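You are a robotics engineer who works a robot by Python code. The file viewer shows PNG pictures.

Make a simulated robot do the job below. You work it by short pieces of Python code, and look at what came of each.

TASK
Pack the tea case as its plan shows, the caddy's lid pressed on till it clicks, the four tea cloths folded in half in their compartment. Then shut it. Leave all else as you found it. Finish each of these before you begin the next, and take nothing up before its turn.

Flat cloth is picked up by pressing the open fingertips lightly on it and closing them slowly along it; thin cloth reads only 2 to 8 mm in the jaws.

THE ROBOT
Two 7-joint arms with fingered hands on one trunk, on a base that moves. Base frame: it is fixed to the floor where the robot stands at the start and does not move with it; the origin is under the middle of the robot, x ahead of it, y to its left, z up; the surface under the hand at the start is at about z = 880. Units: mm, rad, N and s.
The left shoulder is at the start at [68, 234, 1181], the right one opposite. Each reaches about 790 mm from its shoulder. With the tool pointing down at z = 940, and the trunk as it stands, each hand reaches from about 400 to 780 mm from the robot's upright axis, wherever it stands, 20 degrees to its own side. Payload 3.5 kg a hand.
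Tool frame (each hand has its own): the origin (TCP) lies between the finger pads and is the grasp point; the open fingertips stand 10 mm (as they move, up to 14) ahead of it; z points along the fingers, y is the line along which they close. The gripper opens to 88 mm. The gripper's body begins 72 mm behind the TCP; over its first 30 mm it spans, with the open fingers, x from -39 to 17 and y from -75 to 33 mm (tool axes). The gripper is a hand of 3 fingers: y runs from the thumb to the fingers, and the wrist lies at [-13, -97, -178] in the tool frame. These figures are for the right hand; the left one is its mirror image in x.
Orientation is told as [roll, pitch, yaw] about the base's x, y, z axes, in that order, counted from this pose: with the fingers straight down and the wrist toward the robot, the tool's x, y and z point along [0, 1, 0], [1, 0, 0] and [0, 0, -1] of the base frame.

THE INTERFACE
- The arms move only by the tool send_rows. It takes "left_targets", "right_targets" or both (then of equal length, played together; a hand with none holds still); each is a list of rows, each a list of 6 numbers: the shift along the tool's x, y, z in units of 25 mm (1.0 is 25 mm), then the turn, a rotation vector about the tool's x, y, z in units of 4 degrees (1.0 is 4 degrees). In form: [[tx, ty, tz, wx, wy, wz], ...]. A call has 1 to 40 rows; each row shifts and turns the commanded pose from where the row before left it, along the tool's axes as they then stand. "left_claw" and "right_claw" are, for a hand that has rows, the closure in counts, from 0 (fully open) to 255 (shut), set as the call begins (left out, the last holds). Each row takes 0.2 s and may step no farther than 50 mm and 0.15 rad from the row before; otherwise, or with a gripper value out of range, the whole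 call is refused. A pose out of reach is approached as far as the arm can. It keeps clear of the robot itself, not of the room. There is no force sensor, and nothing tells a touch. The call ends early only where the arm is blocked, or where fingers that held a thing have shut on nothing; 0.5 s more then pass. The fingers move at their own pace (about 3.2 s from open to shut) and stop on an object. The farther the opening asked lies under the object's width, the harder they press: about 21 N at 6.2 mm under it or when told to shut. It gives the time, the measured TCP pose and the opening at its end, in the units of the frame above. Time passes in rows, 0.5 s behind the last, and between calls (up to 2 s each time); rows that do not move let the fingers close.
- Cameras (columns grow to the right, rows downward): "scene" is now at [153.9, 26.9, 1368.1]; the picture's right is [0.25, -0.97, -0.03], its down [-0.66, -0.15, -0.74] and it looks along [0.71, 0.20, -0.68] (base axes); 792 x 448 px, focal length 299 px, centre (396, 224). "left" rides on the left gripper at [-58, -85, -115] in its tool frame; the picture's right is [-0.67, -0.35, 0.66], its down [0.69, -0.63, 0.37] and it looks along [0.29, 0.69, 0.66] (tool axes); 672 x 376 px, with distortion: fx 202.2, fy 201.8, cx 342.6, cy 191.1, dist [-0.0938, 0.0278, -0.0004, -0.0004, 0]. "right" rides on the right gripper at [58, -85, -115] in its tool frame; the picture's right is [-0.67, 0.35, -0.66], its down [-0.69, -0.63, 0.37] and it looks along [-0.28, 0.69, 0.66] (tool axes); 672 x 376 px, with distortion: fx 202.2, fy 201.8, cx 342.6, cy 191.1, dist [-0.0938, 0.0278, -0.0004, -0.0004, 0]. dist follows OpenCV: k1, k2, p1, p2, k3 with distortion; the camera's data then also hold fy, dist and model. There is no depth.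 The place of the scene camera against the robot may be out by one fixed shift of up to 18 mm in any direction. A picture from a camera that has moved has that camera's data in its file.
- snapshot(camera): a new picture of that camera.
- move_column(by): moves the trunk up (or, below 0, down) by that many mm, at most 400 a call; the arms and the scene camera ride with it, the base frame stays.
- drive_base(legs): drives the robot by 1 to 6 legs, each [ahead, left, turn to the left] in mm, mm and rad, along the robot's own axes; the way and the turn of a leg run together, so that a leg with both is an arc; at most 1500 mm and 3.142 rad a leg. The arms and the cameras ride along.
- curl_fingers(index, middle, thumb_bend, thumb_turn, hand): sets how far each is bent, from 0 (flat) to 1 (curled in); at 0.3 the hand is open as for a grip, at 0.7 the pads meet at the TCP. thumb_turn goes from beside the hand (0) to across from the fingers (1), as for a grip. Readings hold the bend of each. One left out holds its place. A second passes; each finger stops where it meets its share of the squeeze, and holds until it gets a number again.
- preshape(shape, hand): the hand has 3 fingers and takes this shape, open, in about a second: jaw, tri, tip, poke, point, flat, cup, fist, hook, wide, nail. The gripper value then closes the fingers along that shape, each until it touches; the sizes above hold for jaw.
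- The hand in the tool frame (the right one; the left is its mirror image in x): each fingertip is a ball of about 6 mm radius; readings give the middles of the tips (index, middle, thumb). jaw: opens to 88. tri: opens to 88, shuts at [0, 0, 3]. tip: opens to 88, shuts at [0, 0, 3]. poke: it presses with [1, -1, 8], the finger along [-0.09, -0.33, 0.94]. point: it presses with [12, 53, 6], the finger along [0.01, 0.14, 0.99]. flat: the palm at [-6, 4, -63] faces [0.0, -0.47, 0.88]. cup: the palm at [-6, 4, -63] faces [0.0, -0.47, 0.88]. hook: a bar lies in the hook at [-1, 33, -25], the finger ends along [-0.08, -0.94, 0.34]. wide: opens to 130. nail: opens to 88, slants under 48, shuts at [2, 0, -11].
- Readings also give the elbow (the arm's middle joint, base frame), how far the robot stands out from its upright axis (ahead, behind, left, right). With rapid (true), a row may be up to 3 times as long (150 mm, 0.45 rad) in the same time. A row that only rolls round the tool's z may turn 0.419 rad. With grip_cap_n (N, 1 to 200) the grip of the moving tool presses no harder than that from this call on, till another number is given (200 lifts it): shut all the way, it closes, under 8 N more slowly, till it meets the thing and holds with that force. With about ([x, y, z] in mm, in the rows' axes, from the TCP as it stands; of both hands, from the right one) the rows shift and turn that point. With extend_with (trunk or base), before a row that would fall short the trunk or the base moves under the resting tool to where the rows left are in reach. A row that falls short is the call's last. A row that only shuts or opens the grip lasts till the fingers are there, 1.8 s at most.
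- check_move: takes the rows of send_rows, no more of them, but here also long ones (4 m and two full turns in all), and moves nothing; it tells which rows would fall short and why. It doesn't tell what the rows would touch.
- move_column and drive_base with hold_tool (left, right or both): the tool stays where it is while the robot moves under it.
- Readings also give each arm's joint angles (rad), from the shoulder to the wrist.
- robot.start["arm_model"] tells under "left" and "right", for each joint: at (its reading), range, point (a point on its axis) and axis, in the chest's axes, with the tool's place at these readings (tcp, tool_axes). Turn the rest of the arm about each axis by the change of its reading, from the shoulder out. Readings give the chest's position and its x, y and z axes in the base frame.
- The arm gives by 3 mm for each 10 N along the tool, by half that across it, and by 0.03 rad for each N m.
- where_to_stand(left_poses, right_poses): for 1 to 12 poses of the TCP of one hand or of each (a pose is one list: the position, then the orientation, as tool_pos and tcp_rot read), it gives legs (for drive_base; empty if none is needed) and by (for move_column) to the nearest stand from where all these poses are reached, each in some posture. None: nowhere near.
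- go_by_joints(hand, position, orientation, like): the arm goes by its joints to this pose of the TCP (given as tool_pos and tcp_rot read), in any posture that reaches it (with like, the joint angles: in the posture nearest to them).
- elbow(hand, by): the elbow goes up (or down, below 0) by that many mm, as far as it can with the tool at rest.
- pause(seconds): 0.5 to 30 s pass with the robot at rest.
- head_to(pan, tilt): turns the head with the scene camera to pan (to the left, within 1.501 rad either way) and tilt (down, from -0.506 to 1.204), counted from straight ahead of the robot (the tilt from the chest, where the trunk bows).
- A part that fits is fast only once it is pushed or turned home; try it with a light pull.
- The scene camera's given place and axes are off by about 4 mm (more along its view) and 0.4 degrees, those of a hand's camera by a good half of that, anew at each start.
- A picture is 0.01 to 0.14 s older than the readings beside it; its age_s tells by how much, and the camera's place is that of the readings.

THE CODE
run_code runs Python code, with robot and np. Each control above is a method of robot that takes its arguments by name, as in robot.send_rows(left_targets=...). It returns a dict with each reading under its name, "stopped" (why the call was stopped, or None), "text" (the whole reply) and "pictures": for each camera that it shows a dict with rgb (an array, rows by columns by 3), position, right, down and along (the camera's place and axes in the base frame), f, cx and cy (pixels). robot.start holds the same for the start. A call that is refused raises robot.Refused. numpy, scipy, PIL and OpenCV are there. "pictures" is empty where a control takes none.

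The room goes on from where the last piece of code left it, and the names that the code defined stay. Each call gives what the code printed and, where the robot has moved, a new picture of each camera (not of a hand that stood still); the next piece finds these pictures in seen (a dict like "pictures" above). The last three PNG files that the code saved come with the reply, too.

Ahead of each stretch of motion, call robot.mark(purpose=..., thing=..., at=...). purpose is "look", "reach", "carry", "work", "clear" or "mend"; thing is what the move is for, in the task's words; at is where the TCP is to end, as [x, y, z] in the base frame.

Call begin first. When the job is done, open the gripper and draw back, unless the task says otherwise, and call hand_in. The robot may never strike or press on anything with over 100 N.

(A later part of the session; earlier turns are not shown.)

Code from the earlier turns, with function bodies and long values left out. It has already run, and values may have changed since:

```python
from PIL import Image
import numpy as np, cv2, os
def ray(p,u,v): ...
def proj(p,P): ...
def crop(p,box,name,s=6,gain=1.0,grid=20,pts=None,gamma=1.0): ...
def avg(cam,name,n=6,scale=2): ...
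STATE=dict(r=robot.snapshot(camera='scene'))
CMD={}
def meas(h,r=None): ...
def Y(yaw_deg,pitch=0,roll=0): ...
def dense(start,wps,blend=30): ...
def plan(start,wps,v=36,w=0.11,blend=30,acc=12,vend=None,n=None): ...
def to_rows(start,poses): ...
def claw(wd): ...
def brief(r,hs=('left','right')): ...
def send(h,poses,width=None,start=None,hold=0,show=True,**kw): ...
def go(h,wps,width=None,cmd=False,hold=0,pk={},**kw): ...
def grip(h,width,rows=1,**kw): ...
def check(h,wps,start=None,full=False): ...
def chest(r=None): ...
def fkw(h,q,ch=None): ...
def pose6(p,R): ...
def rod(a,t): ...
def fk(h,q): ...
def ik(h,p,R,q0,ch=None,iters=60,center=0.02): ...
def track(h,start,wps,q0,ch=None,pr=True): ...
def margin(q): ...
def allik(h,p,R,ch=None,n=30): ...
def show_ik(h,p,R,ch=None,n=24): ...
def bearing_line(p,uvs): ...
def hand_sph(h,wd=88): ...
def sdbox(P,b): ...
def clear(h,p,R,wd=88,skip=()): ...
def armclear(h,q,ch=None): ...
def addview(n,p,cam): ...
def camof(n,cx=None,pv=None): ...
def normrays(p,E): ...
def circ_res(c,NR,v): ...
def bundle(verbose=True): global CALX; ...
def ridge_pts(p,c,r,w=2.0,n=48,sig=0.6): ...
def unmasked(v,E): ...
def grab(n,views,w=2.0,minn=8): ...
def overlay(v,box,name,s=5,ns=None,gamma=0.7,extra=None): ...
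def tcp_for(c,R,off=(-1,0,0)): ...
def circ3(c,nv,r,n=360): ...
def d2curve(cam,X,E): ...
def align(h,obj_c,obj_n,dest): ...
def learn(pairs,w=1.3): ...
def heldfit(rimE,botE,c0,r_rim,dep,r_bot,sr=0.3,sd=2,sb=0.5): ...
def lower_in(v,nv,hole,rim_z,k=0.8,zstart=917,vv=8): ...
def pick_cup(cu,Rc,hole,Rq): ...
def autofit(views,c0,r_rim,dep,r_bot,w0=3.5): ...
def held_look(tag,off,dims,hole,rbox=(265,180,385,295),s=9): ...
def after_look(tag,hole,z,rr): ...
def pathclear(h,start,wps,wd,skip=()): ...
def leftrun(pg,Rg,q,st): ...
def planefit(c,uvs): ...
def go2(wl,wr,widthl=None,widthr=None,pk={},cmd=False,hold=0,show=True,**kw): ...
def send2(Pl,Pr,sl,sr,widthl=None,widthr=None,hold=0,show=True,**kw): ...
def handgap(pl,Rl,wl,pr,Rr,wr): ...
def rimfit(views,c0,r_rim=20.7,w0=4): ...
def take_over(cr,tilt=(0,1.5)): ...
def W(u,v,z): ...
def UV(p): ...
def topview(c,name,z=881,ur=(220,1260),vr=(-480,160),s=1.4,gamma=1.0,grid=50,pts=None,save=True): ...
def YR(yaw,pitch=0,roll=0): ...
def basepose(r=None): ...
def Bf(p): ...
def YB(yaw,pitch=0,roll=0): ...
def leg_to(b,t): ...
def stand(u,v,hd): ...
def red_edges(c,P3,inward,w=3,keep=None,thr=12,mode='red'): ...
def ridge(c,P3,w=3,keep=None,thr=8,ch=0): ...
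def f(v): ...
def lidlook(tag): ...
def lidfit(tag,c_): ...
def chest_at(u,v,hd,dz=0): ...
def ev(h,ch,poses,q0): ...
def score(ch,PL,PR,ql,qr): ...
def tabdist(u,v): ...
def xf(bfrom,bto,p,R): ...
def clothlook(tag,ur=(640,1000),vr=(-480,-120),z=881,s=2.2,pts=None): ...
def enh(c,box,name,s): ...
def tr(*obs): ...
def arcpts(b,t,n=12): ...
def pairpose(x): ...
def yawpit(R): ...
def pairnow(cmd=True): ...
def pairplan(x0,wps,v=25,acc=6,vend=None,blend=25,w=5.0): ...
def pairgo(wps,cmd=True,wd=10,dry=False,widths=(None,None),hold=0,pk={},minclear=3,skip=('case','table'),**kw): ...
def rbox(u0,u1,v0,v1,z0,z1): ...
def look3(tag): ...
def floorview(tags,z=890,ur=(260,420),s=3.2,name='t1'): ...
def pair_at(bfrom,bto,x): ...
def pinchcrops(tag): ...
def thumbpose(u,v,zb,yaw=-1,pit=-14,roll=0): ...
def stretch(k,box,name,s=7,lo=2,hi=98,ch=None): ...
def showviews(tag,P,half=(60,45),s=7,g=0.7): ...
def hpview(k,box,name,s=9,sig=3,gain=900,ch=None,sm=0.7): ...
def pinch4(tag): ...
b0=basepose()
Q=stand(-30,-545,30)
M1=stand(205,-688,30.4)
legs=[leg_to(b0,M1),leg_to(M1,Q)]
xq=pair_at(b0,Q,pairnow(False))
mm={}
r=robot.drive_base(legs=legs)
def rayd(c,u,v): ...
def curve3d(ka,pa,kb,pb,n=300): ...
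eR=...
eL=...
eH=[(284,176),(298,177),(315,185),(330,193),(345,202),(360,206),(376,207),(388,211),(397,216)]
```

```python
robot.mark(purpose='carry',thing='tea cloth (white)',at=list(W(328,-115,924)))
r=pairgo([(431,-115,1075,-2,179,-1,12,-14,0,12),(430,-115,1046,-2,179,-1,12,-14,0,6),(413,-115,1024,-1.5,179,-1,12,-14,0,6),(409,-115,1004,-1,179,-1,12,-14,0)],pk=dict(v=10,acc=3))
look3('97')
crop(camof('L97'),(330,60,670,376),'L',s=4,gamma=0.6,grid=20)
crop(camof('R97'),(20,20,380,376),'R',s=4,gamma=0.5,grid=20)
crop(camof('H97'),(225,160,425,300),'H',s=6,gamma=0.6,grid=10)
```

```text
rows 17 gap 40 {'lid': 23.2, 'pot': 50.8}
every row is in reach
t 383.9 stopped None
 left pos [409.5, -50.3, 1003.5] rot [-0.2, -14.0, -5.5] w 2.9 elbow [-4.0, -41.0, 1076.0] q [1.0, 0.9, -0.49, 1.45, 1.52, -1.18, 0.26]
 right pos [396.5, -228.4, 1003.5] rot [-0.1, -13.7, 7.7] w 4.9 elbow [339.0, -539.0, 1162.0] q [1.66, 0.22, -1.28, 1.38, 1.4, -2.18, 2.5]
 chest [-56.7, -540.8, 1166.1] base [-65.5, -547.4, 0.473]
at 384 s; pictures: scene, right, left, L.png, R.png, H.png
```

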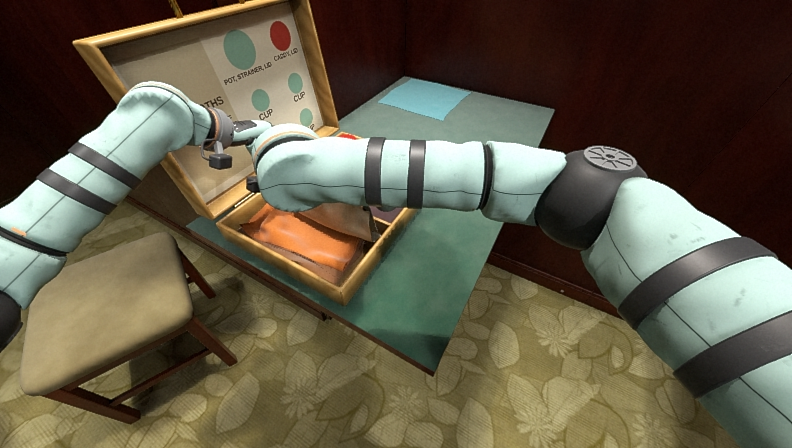

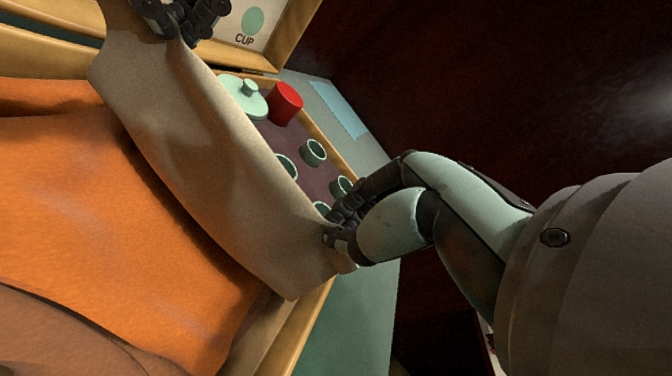

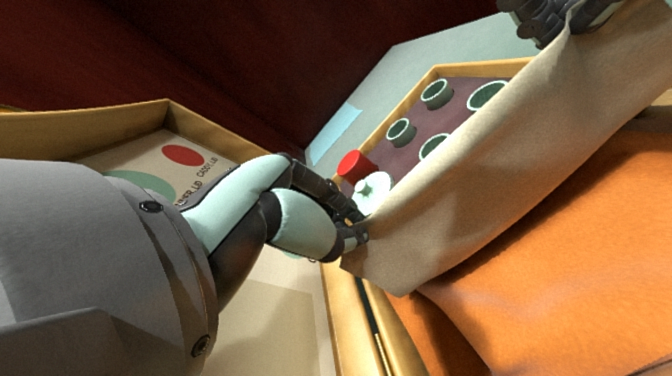

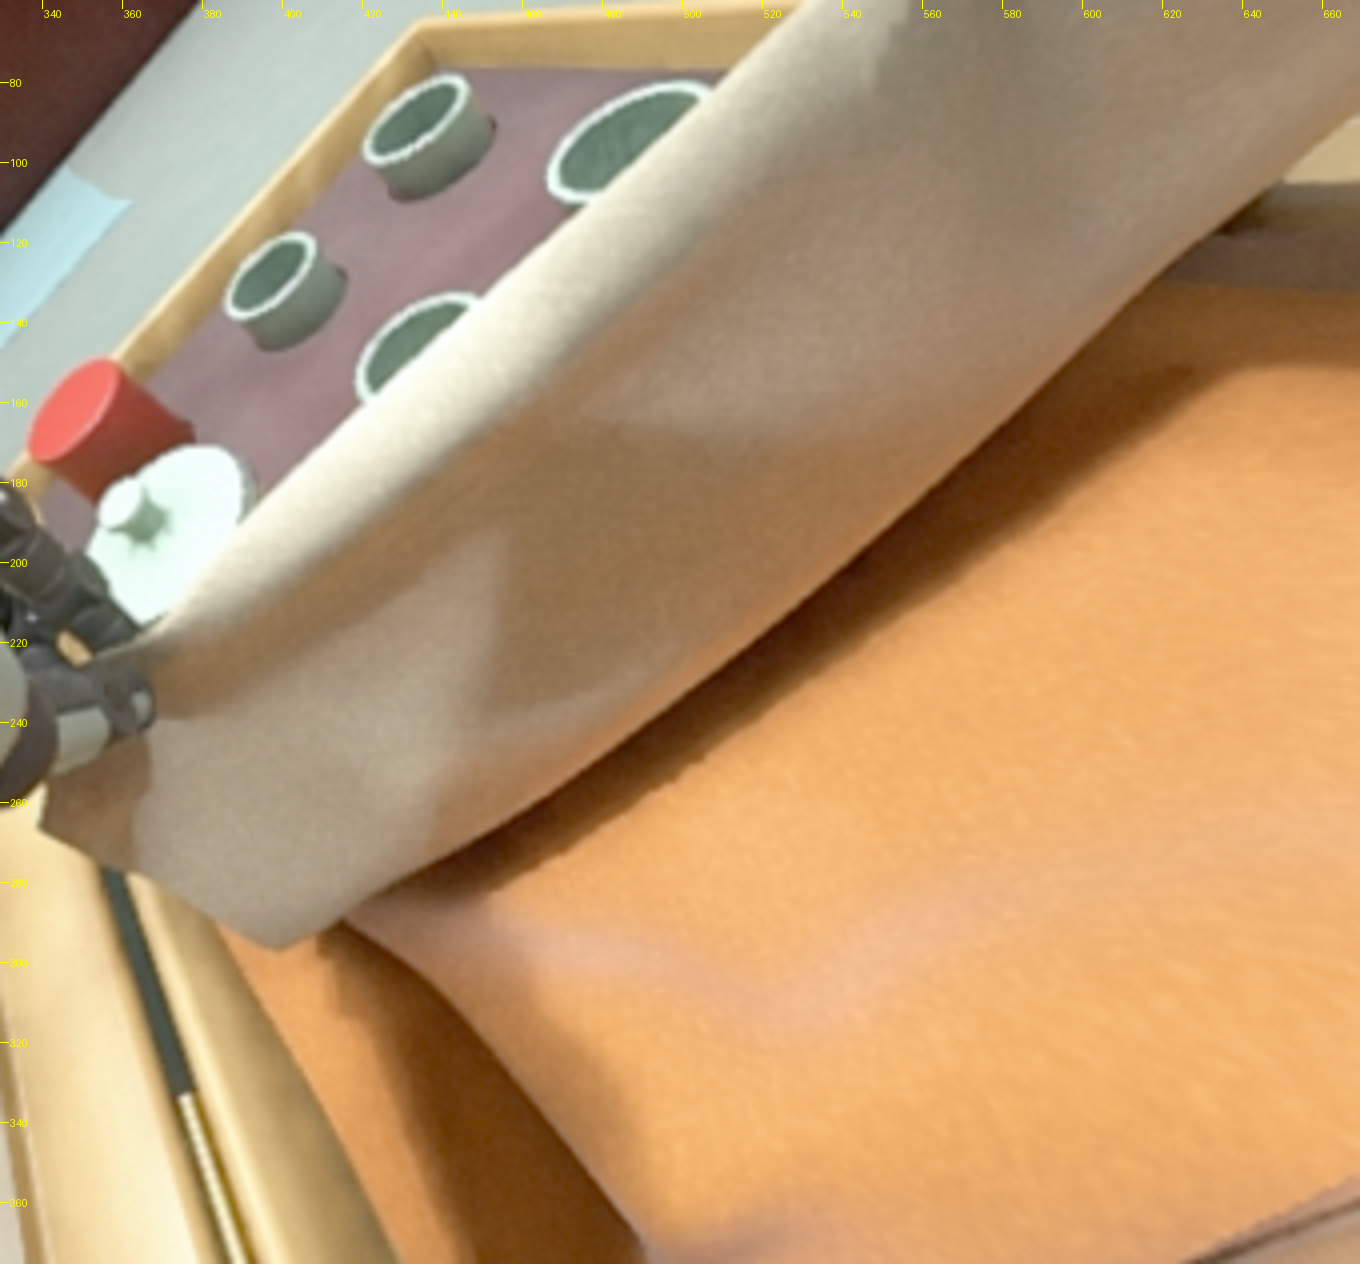

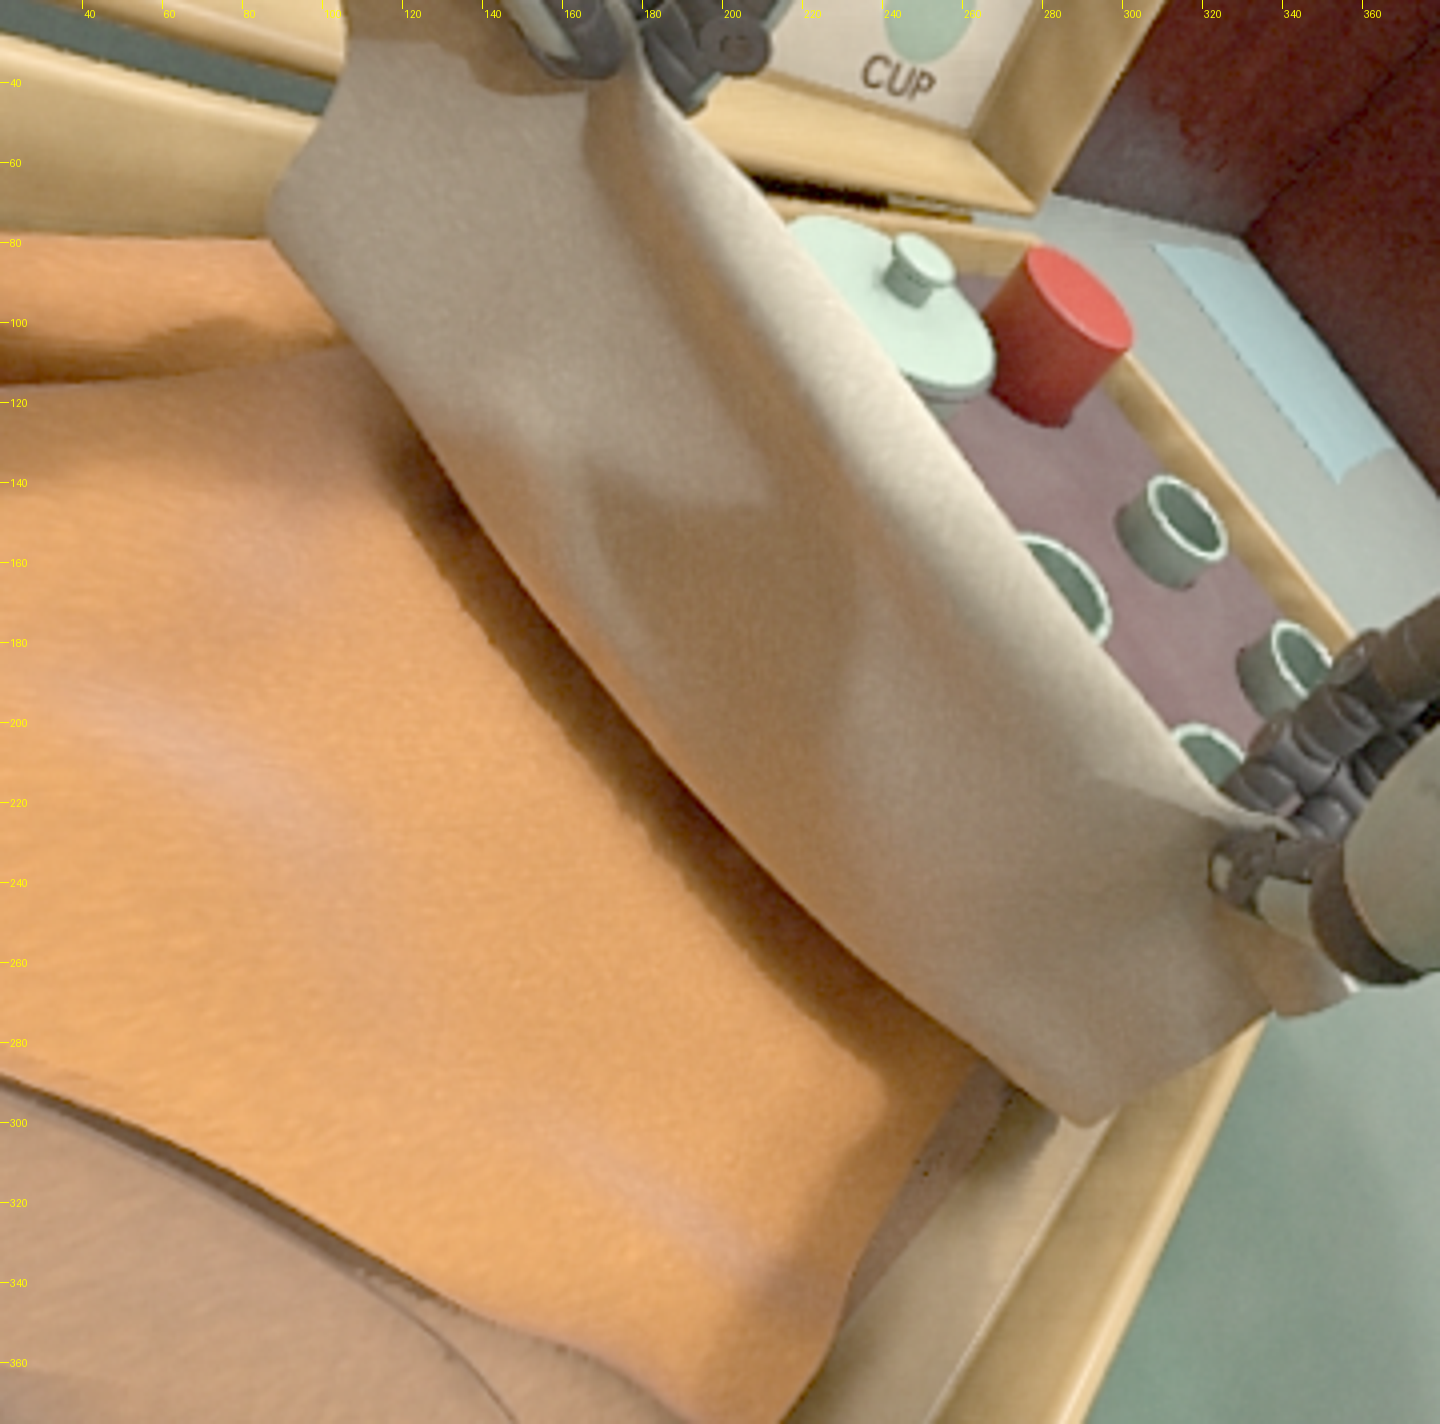

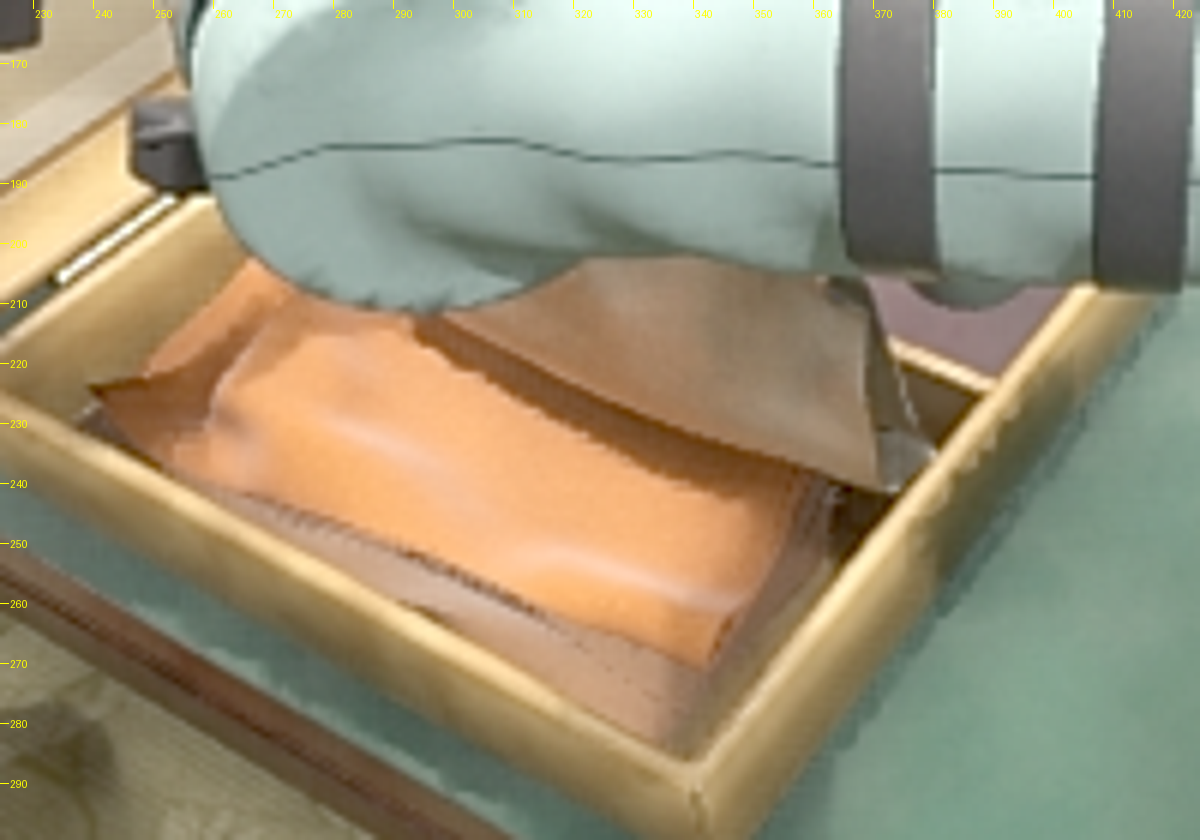

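```python
r=pairgo([(372,-115,972,-0.5,179,-1,12,-14,0,15),(334,-115,928,0,179,-1,12,-14,0)],pk=dict(v=10,acc=3))
look3('98')
for k in 'HLR':
    c=camof(k+'98'); Image.fromarray(np.clip(255*(c['rgb']/255.)**0.7,0,255).astype('uint8')).resize((c['rgb'].shape[1]*2,c['rgb'].shape[0]*2),Image.LANCZOS).save(k+'.png')
```

```text
rows 14 gap 42 {'lid': 23.1, 'pot': 51.6, 'w_near': 23.2, 'w_front': 43.8, 'w_rear': 33.4}
every row is in reach
t 387.5 stopped None
 left pos [332.4, -45.4, 928.3] rot [0.2, -13.8, -4.6] w 2.9 elbow [-89.0, -34.0, 1040.0] q [0.67, 1.01, -0.43, 1.7, 1.42, -1.02, 0.25]
 right pos [322.8, -223.7, 927.2] rot [0.0, -14.1, 8.7] w 4.9 elbow [311.0, -516.0, 1119.0] q [1.56, 0.07, -1.4, 1.42, 1.38, -2.26, 2.74]
 chest [-57.5, -540.7, 1166.1] base [-65.5, -547.4, 0.473]
at 388 s; pictures: scene, right, left, H.png, L.png, R.png
```

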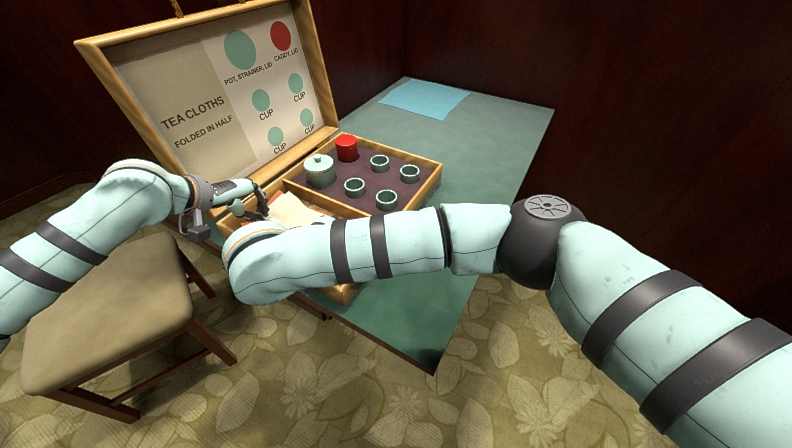

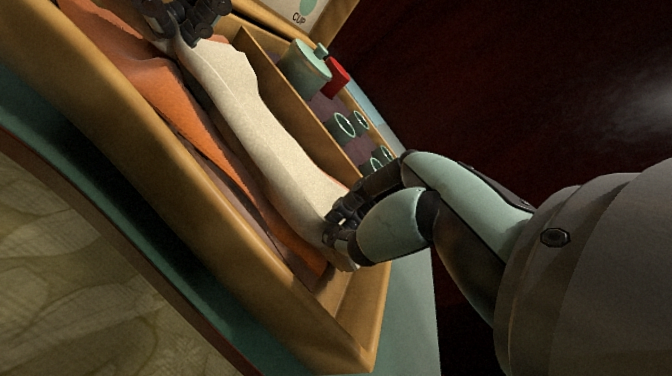

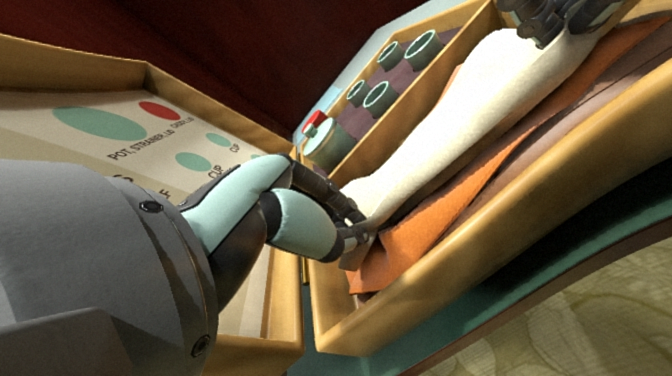

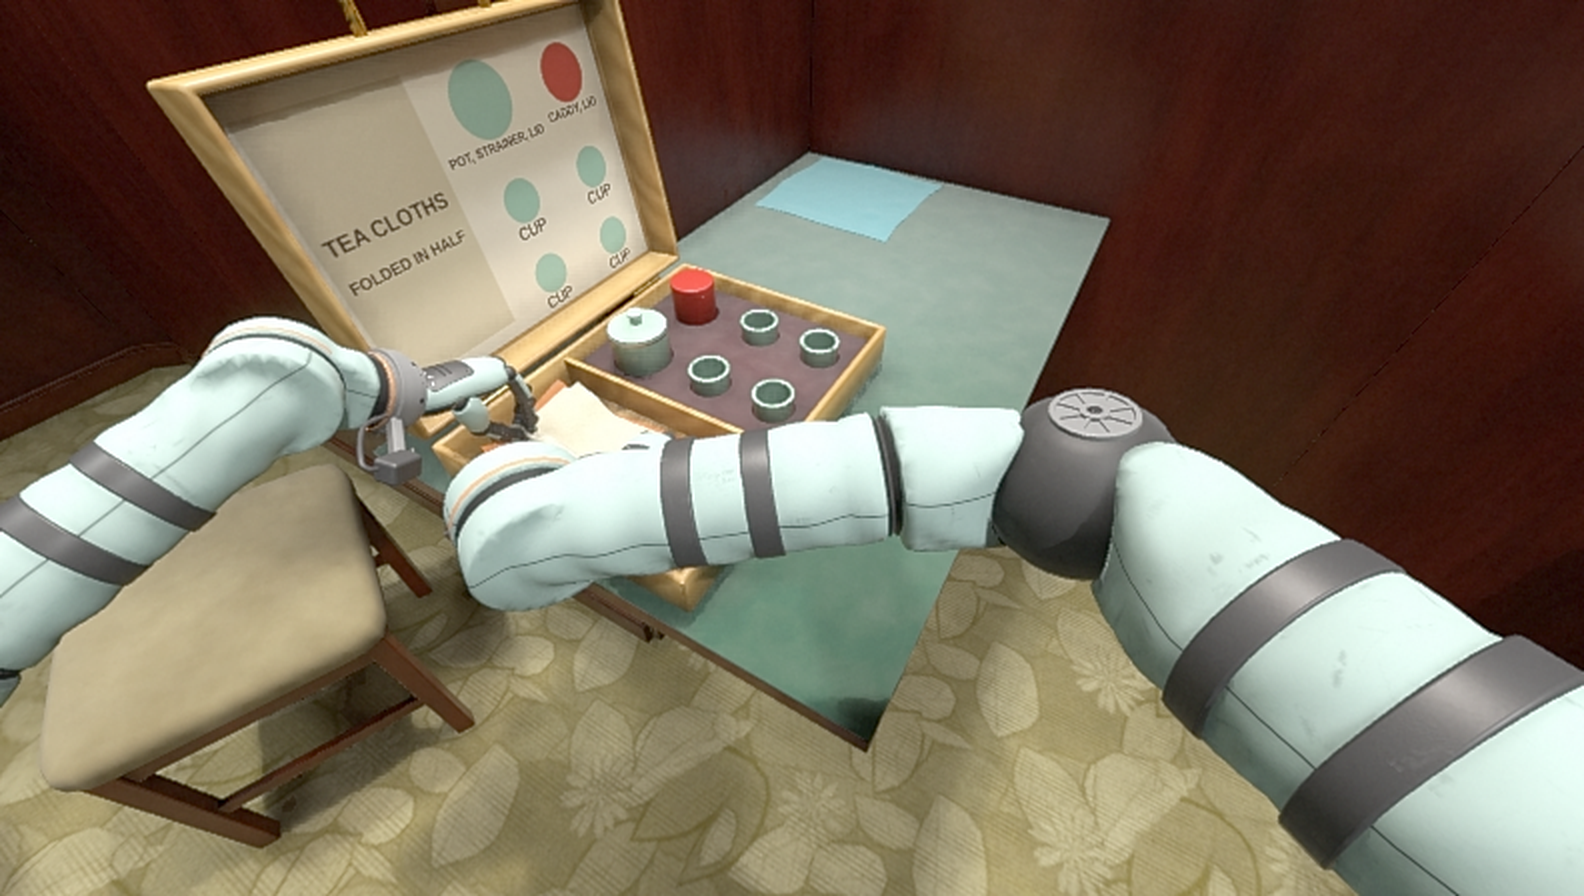

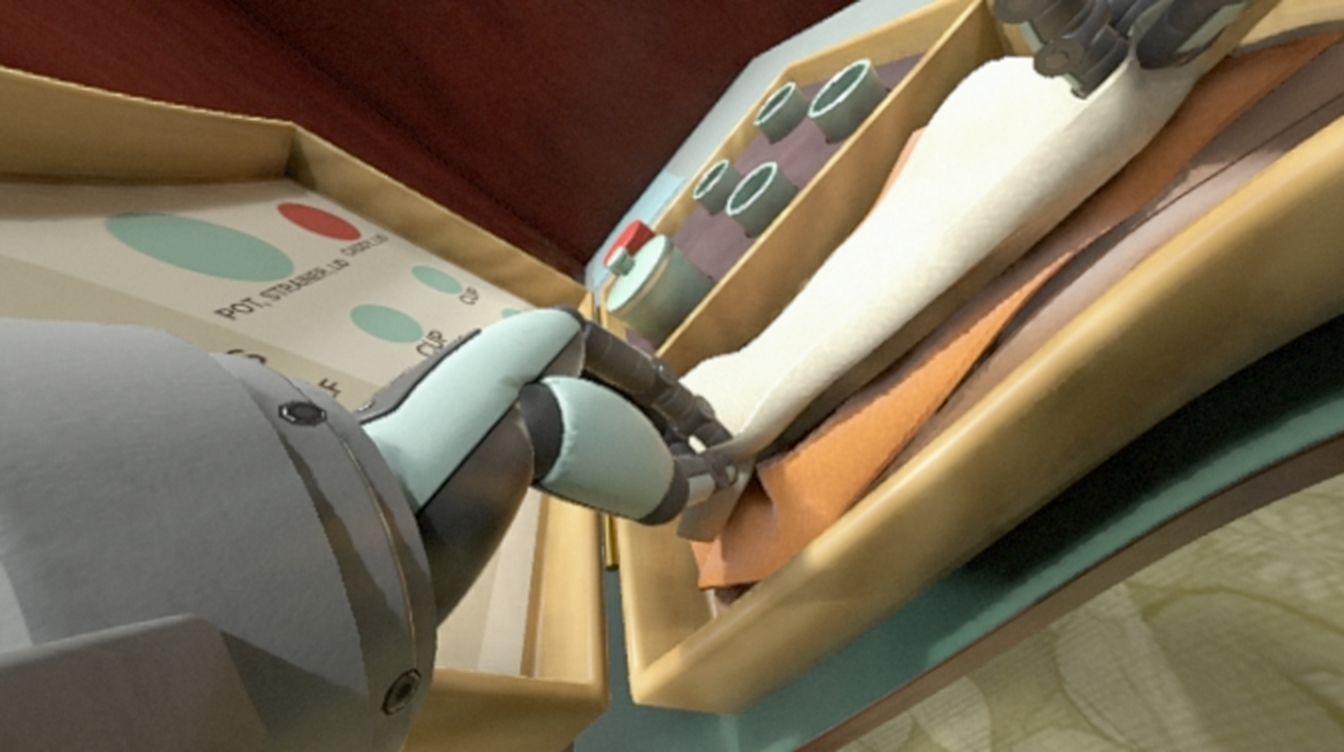

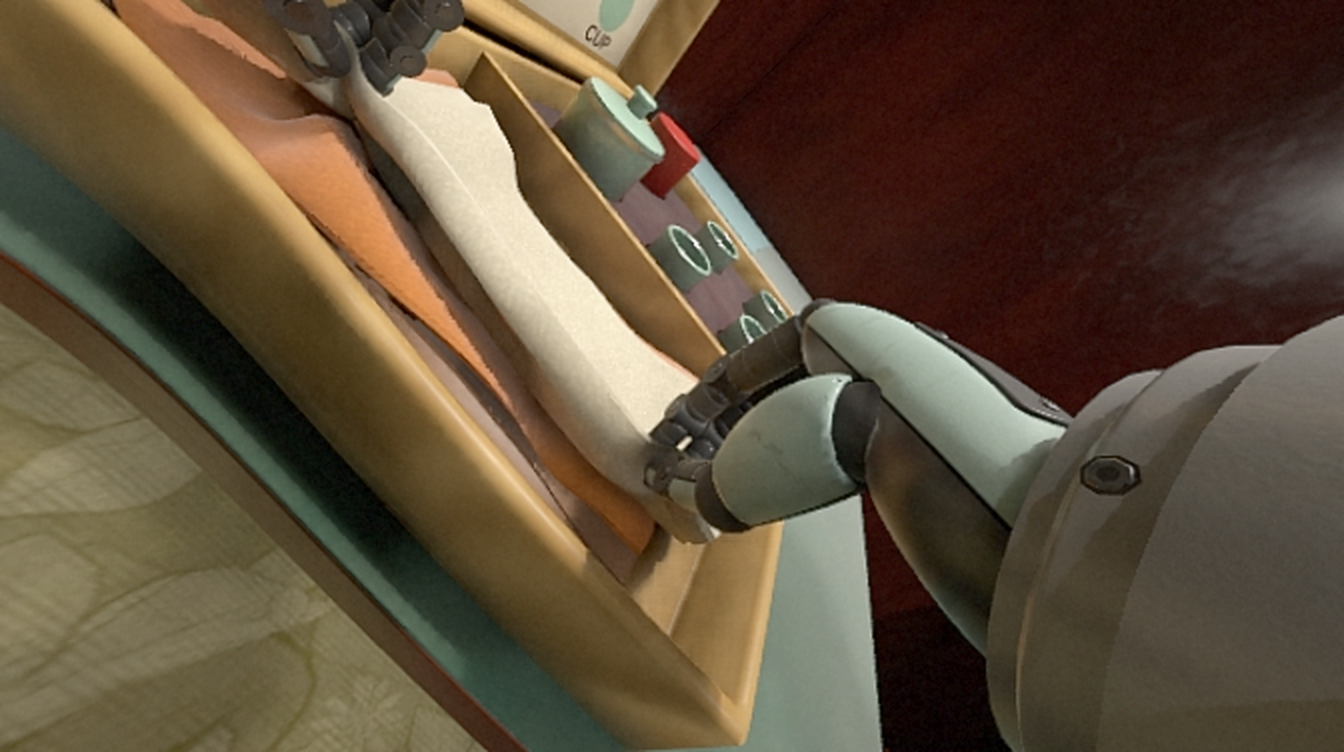

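```python
for k,cam in(('L','left'),('R','right'),('H','scene')): a=avg(cam,k.lower()+'98',6,0); addview(k+'98',a,cam)
crop(camof('H98'),(255,175,345,235),'H',s=12,gamma=1.3,grid=10)
crop(camof('R98'),(170,15,290,125),'R',s=9,gamma=0.8,grid=10)
crop(camof('L98'),(400,0,560,130),'L',s=8,gamma=1.8,grid=10)
print(tr(('H98',288,191),('R98',244.5,53)))
```

```text
(array([427.8,  -7.4, 914.8]), [0.2, 0.2])
at 388 s; pictures: H.png, R.png, L.png
```

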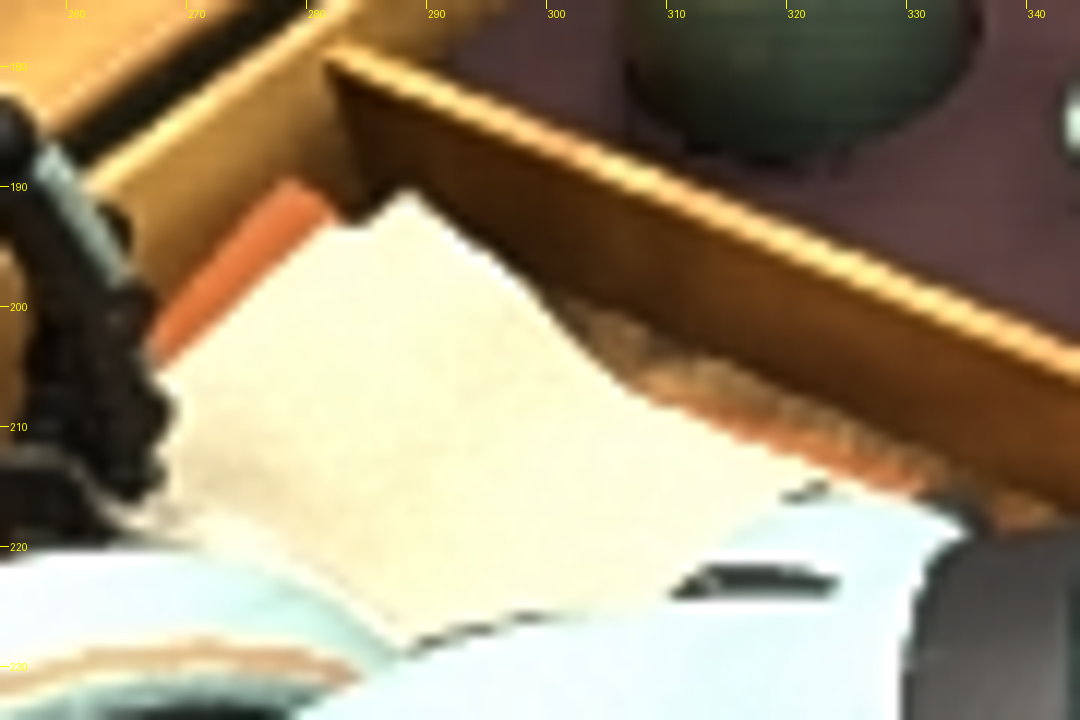

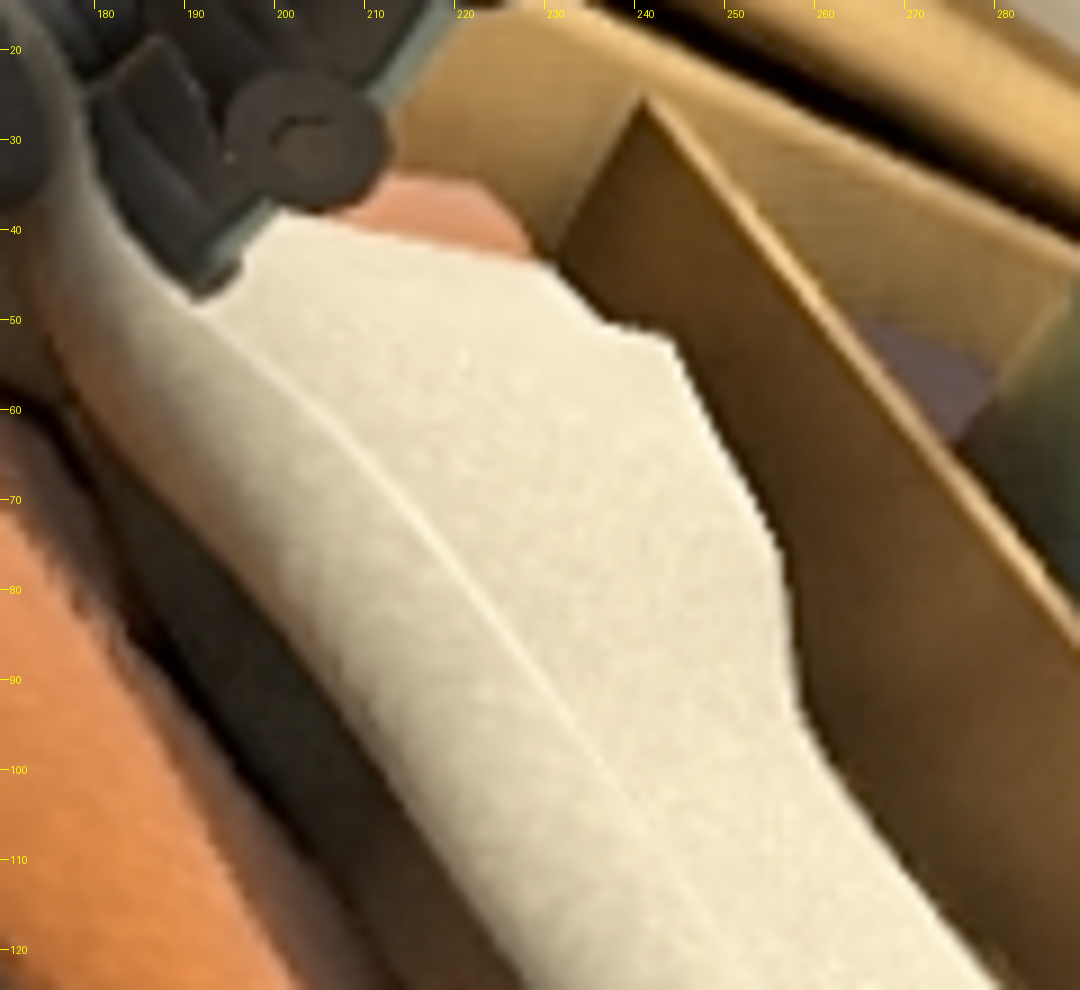

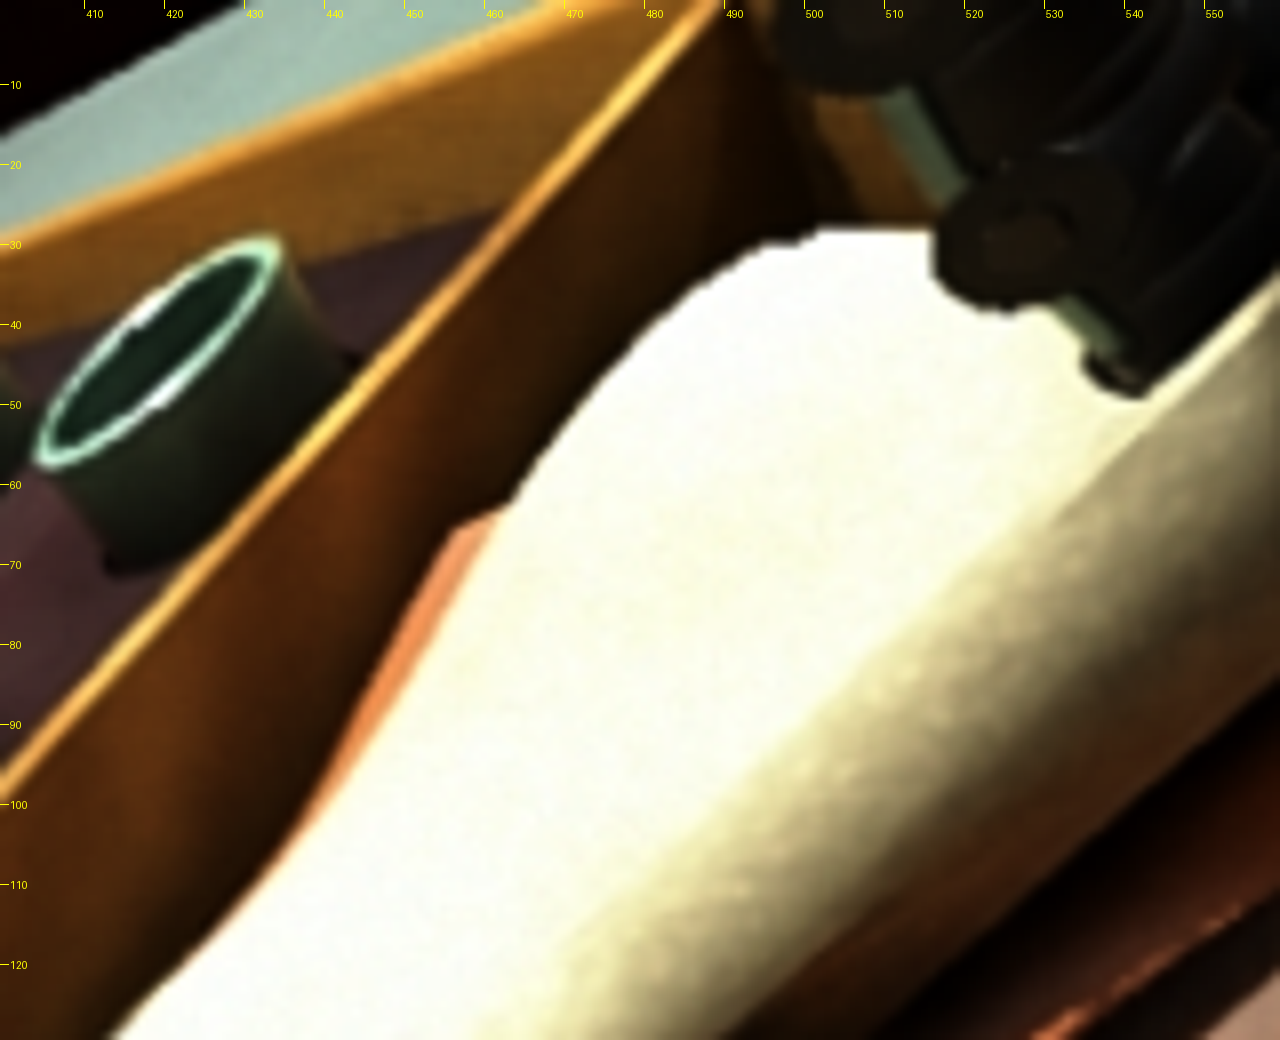

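```python
r=STATE['r']; ql=r['left_joint angles']; qr=r['right_joint angles']
for su,sv,hd in [(650,-678,30),(660,-678,28),(670,-678,26)]:
    ch=chest_at(su,sv,hd); print(su,sv,hd)
    o,_=ev('left',ch,[(1084,-200,1015,3,0,0),(1084,-122,889,0,0,0),(1084,-240,889,0,0,0),(1084,-350,889,0,0,0),(1088,-160,889,-4,0,0),(1083,-200,1115,-2,-14,0)],ql); print('\n'.join(o))
    o,_=ev('right',ch,[(1020,-530,985,20,-5,0),(1050,-540,985,15,0,0),(1083,-340,889,6,0,0),(1083,-380,1115,10,-14,0)],qr); print('  R','\n  R '.join(o))
print(handgap(W(1084,-350,889),YR(0),88,W(1020,-530,985),YR(20,-5),50),handgap(W(1084,-350,889),YR(0),88,W(1050,-540,985),YR(15,0),50))
```

```text
650 -678 30
e0 m1.02 d470 el[713, -174, 1108] c126(case)
e0 m1.06 d531 el[712, -192, 1056] c75(case)
e0 m1.00 d467 el[703, -197, 1038] c55(case)
e0 m0.80 d428 el[728, -221, 1021] c50(case)
e0 m1.17 d516 el[709, -190, 1058] c76(case)
e0 m0.92 d451 el[688, -158, 1141] c155(case)
  R e0 m0.08 d285 el[1122, -781, 1185] c44(back)
  R e0 m0.22 d302 el[1127, -809, 1188] c39(back)
  R e0 m0.52 d524 el[1037, -643, 1105] c129(back)
  R e0 m0.37 d455 el[1066, -679, 1265] c100(back)
660 -678 28
e0 m0.93 d455 el[713, -164, 1108] c126(case)
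e0 m1.17 d517 el[710, -182, 1052] c71(case)
e0 m0.92 d451 el[704, -188, 1037] c54(case)
e0 m0.71 d411 el[733, -212, 1019] c50(case)
e0 m1.21 d501 el[708, -180, 1057] c74(case)
e0 m0.84 d436 el[688, -150, 1143] c151(lid)
  R e0 m0.07 d289 el[1124, -778, 1191] c42(back)
  R e0 m0.20 d306 el[1130, -807, 1193] c36(back)
  R e0 m0.47 d529 el[1035, -643, 1108] c131(back)
  R e0 m0.37 d459 el[1066, -679, 1265] c100(back)
670 -678 26
e0 m0.85 d439 el[714, -156, 1110] c127(case)
e0 m1.22 d503 el[708, -174, 1051] c69(case)
e0 m0.84 d436 el[705, -180, 1037] c55(case)
e0 m0.64 d394 el[737, -204, 1018] c52(case)
e0 m1.12 d487 el[707, -171, 1057] c75(case)
e0 m0.77 d422 el[688, -144, 1146] c145(lid)
  R e0 m0.06 d293 el[1125, -776, 1194] c41(back)
  R e0 m0.19 d309 el[1132, -805, 1195] c34(back)
  R e0 m0.41 d533 el[1033, -643, 1109] c133(back)
  R e0 m0.37 d464 el[1065, -680, 1265] c101(back)
85.81425335599559 97.20752822119806
at 388 s; pictures: none, as the robot has not moved
```

```python
for su,sv,hd in [(640,-678,28),(630,-676,26)]:
    ch=chest_at(su,sv,hd); print(su,sv,hd)
    o,_=ev('left',ch,[(1084,-200,1015,3,0,0),(1084,-122,889,0,0,0),(1084,-355,889,0,0,0),(1088,-170,889,-4,0,0)],ql); print('\n'.join(o))
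    for P_ in [(1085,-500,985,10,0,0),(1085,-490,1020,10,0,0),(1110,-490,985,8,0,0),(1085,-500,950,8,5,0),(1083,-350,889,6,0,0)]:
        o,_=ev('right',ch,[P_],qr); print('  R',P_,o[0],round(handgap(W(1084,-355,889),YR(0),88,W(*P_[:3]),YR(*P_[3:]),50)))
```

```text
640 -678 28
e0 m1.02 d471 el[712, -172, 1109] c126(case)
e0 m1.06 d531 el[712, -191, 1056] c75(case)
e0 m0.80 d428 el[731, -221, 1022] c52(case)
e0 m1.21 d511 el[708, -188, 1058] c75(case)
  R (1085, -500, 985, 10, 0, 0) e0 m0.37 d373 el[1106, -793, 1157] c60(back) 53
  R (1085, -490, 1020, 10, 0, 0) e0 m0.36 d381 el[1105, -783, 1180] c61(back) 59
  R (1110, -490, 985, 8, 0, 0) e0 m0.45 d396 el[1105, -789, 1153] c61(back) 43
  R (1085, -500, 950, 8, 5, 0) e0 m0.42 d387 el[1104, -794, 1132] c62(back) 31
  R (1083, -350, 889, 6, 0, 0) e0 m0.51 d526 el[1026, -655, 1104] c140(back) -59
630 -676 26
e0 m1.02 d471 el[713, -169, 1110] c127(case)
e0 m1.07 d531 el[711, -187, 1057] c75(case)
e0 m0.80 d428 el[732, -218, 1023] c53(case)
e0 m1.21 d510 el[707, -184, 1058] c76(case)
  R (1085, -500, 985, 10, 0, 0) e0 m0.45 d384 el[1090, -799, 1152] c76(back) 53
  R (1085, -490, 1020, 10, 0, 0) e0 m0.45 d392 el[1089, -789, 1176] c77(back) 59
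  R (1110, -490, 985, 8, 0, 0) e0 m0.53 d408 el[1089, -794, 1152] c77(back) 43
  R (1085, -500, 950, 8, 5, 0) e0 m0.50 d399 el[1088, -799, 1132] c78(back) 31
  R (1083, -350, 889, 6, 0, 0) e0 m0.47 d535 el[1008, -657, 1105] c145(table) -59
at 388 s; pictures: none, as the robot has not moved
```

```python
robot.mark(purpose='clear',thing='tea cloth (white)',at=list(W(333,-115,921)))
r=pairgo([(333,-115,921,0,179,-1,12,-14,0)],pk=dict(v=8,acc=4),show=False)
sl,sr=CMD['left'],CMD['right']
r=send2([sl],[sr],sl,sr,22,22,hold=2,show=False); print(r['left_width'],r['right_width'])
S_B=stand(635,-678,28); b0=basepose()
pl,Rl=xf(S_B,b0,W(1084,-215,1015),YR(2,0,0)); pr,Rr2=xf(S_B,b0,W(1085,-500,1000),YR(10,0,0)); print(UV(pl),UV(pr))
(a,Ra),(b,Rb)=pairpose((329,-115,936,0,179,-1,12,-14,0)); (c,Rc),(d,Rd)=pairpose((338,-122,975,0,190,-1,12,-10,0))
wl=[(a,Ra,6),(c,Rc,20),(pl,Rl)]; wr=[(b,Rb,6),(d,Rd,20),(pr,Rr2)]
Pr=plan(CMD['right'],wr,v=30,acc=8); Pl=plan(CMD['left'],wl,v=30,acc=8); Pl=Pl+[Pl[-1]]*(len(Pr)-len(Pl))
print(len(Pl),len(Pr),min(handgap(x[0],x[1],30,y[0],y[1],30) for x,y in zip(Pl,Pr)))
m={}
for h,P_ in(('left',Pl),('right',Pr)):
    for p,R in P_:
        for k,x_ in clear(h,p,R,30,('case','table')).items(): m[k]=min(m.get(k,1e9),x_)
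print(m)
t=robot.check_move(left_targets=to_rows(CMD['left'],Pl),right_targets=to_rows(CMD['right'],Pr))['text']; print(t.split('\n')[0])
assert t.startswith('every') and min(m.values())>5
robot.mark(purpose='clear',thing='tea cloth (white)',at=list(pl))
r=send2(Pl,Pr,CMD['left'],CMD['right'])
look3('99'); floorview(['H99','L99','R99'],z=910,ur=(270,460),s=2.8)
```

```text
rows 3 gap 42 {'lid': 26.0, 'w_near': 19.4, 'w_front': 43.8, 'w_rear': 33.0}
every row is in reach
21.8 22.5
[ 395.269  -69.205 1015.   ] [ 407.959 -353.924 1000.   ]
11 11 42.352512823773196
{'lid': 27.0, 'handle': 144.8, 'wall': 193.2, 'back': 777.0, 'pot': 60.1, 'w_near': 13.0, 'w_div': 72.2, 'w_front': 41.2, 'w_rear': 33.6}
every row is in reach
t 393.1 stopped None
 left pos [391.3, -92.9, 1015.3] rot [0.2, 0.0, 0.9] w 21.8 elbow [19.0, -41.0, 1112.0] q [1.16, 0.92, -0.67, 1.54, 1.58, -1.51, 0.71]
 right pos [388.1, -377.0, 999.4] rot [0.0, 0.0, 9.1] w 22.7 elbow [399.0, -673.0, 1159.0] q [1.5, 0.68, -1.16, 1.98, 1.74, -2.31, 2.63]
 chest [-56.4, -541.7, 1166.0] base [-65.5, -547.4, 0.473]
at 393 s; pictures: scene, right, left, t1.png
```

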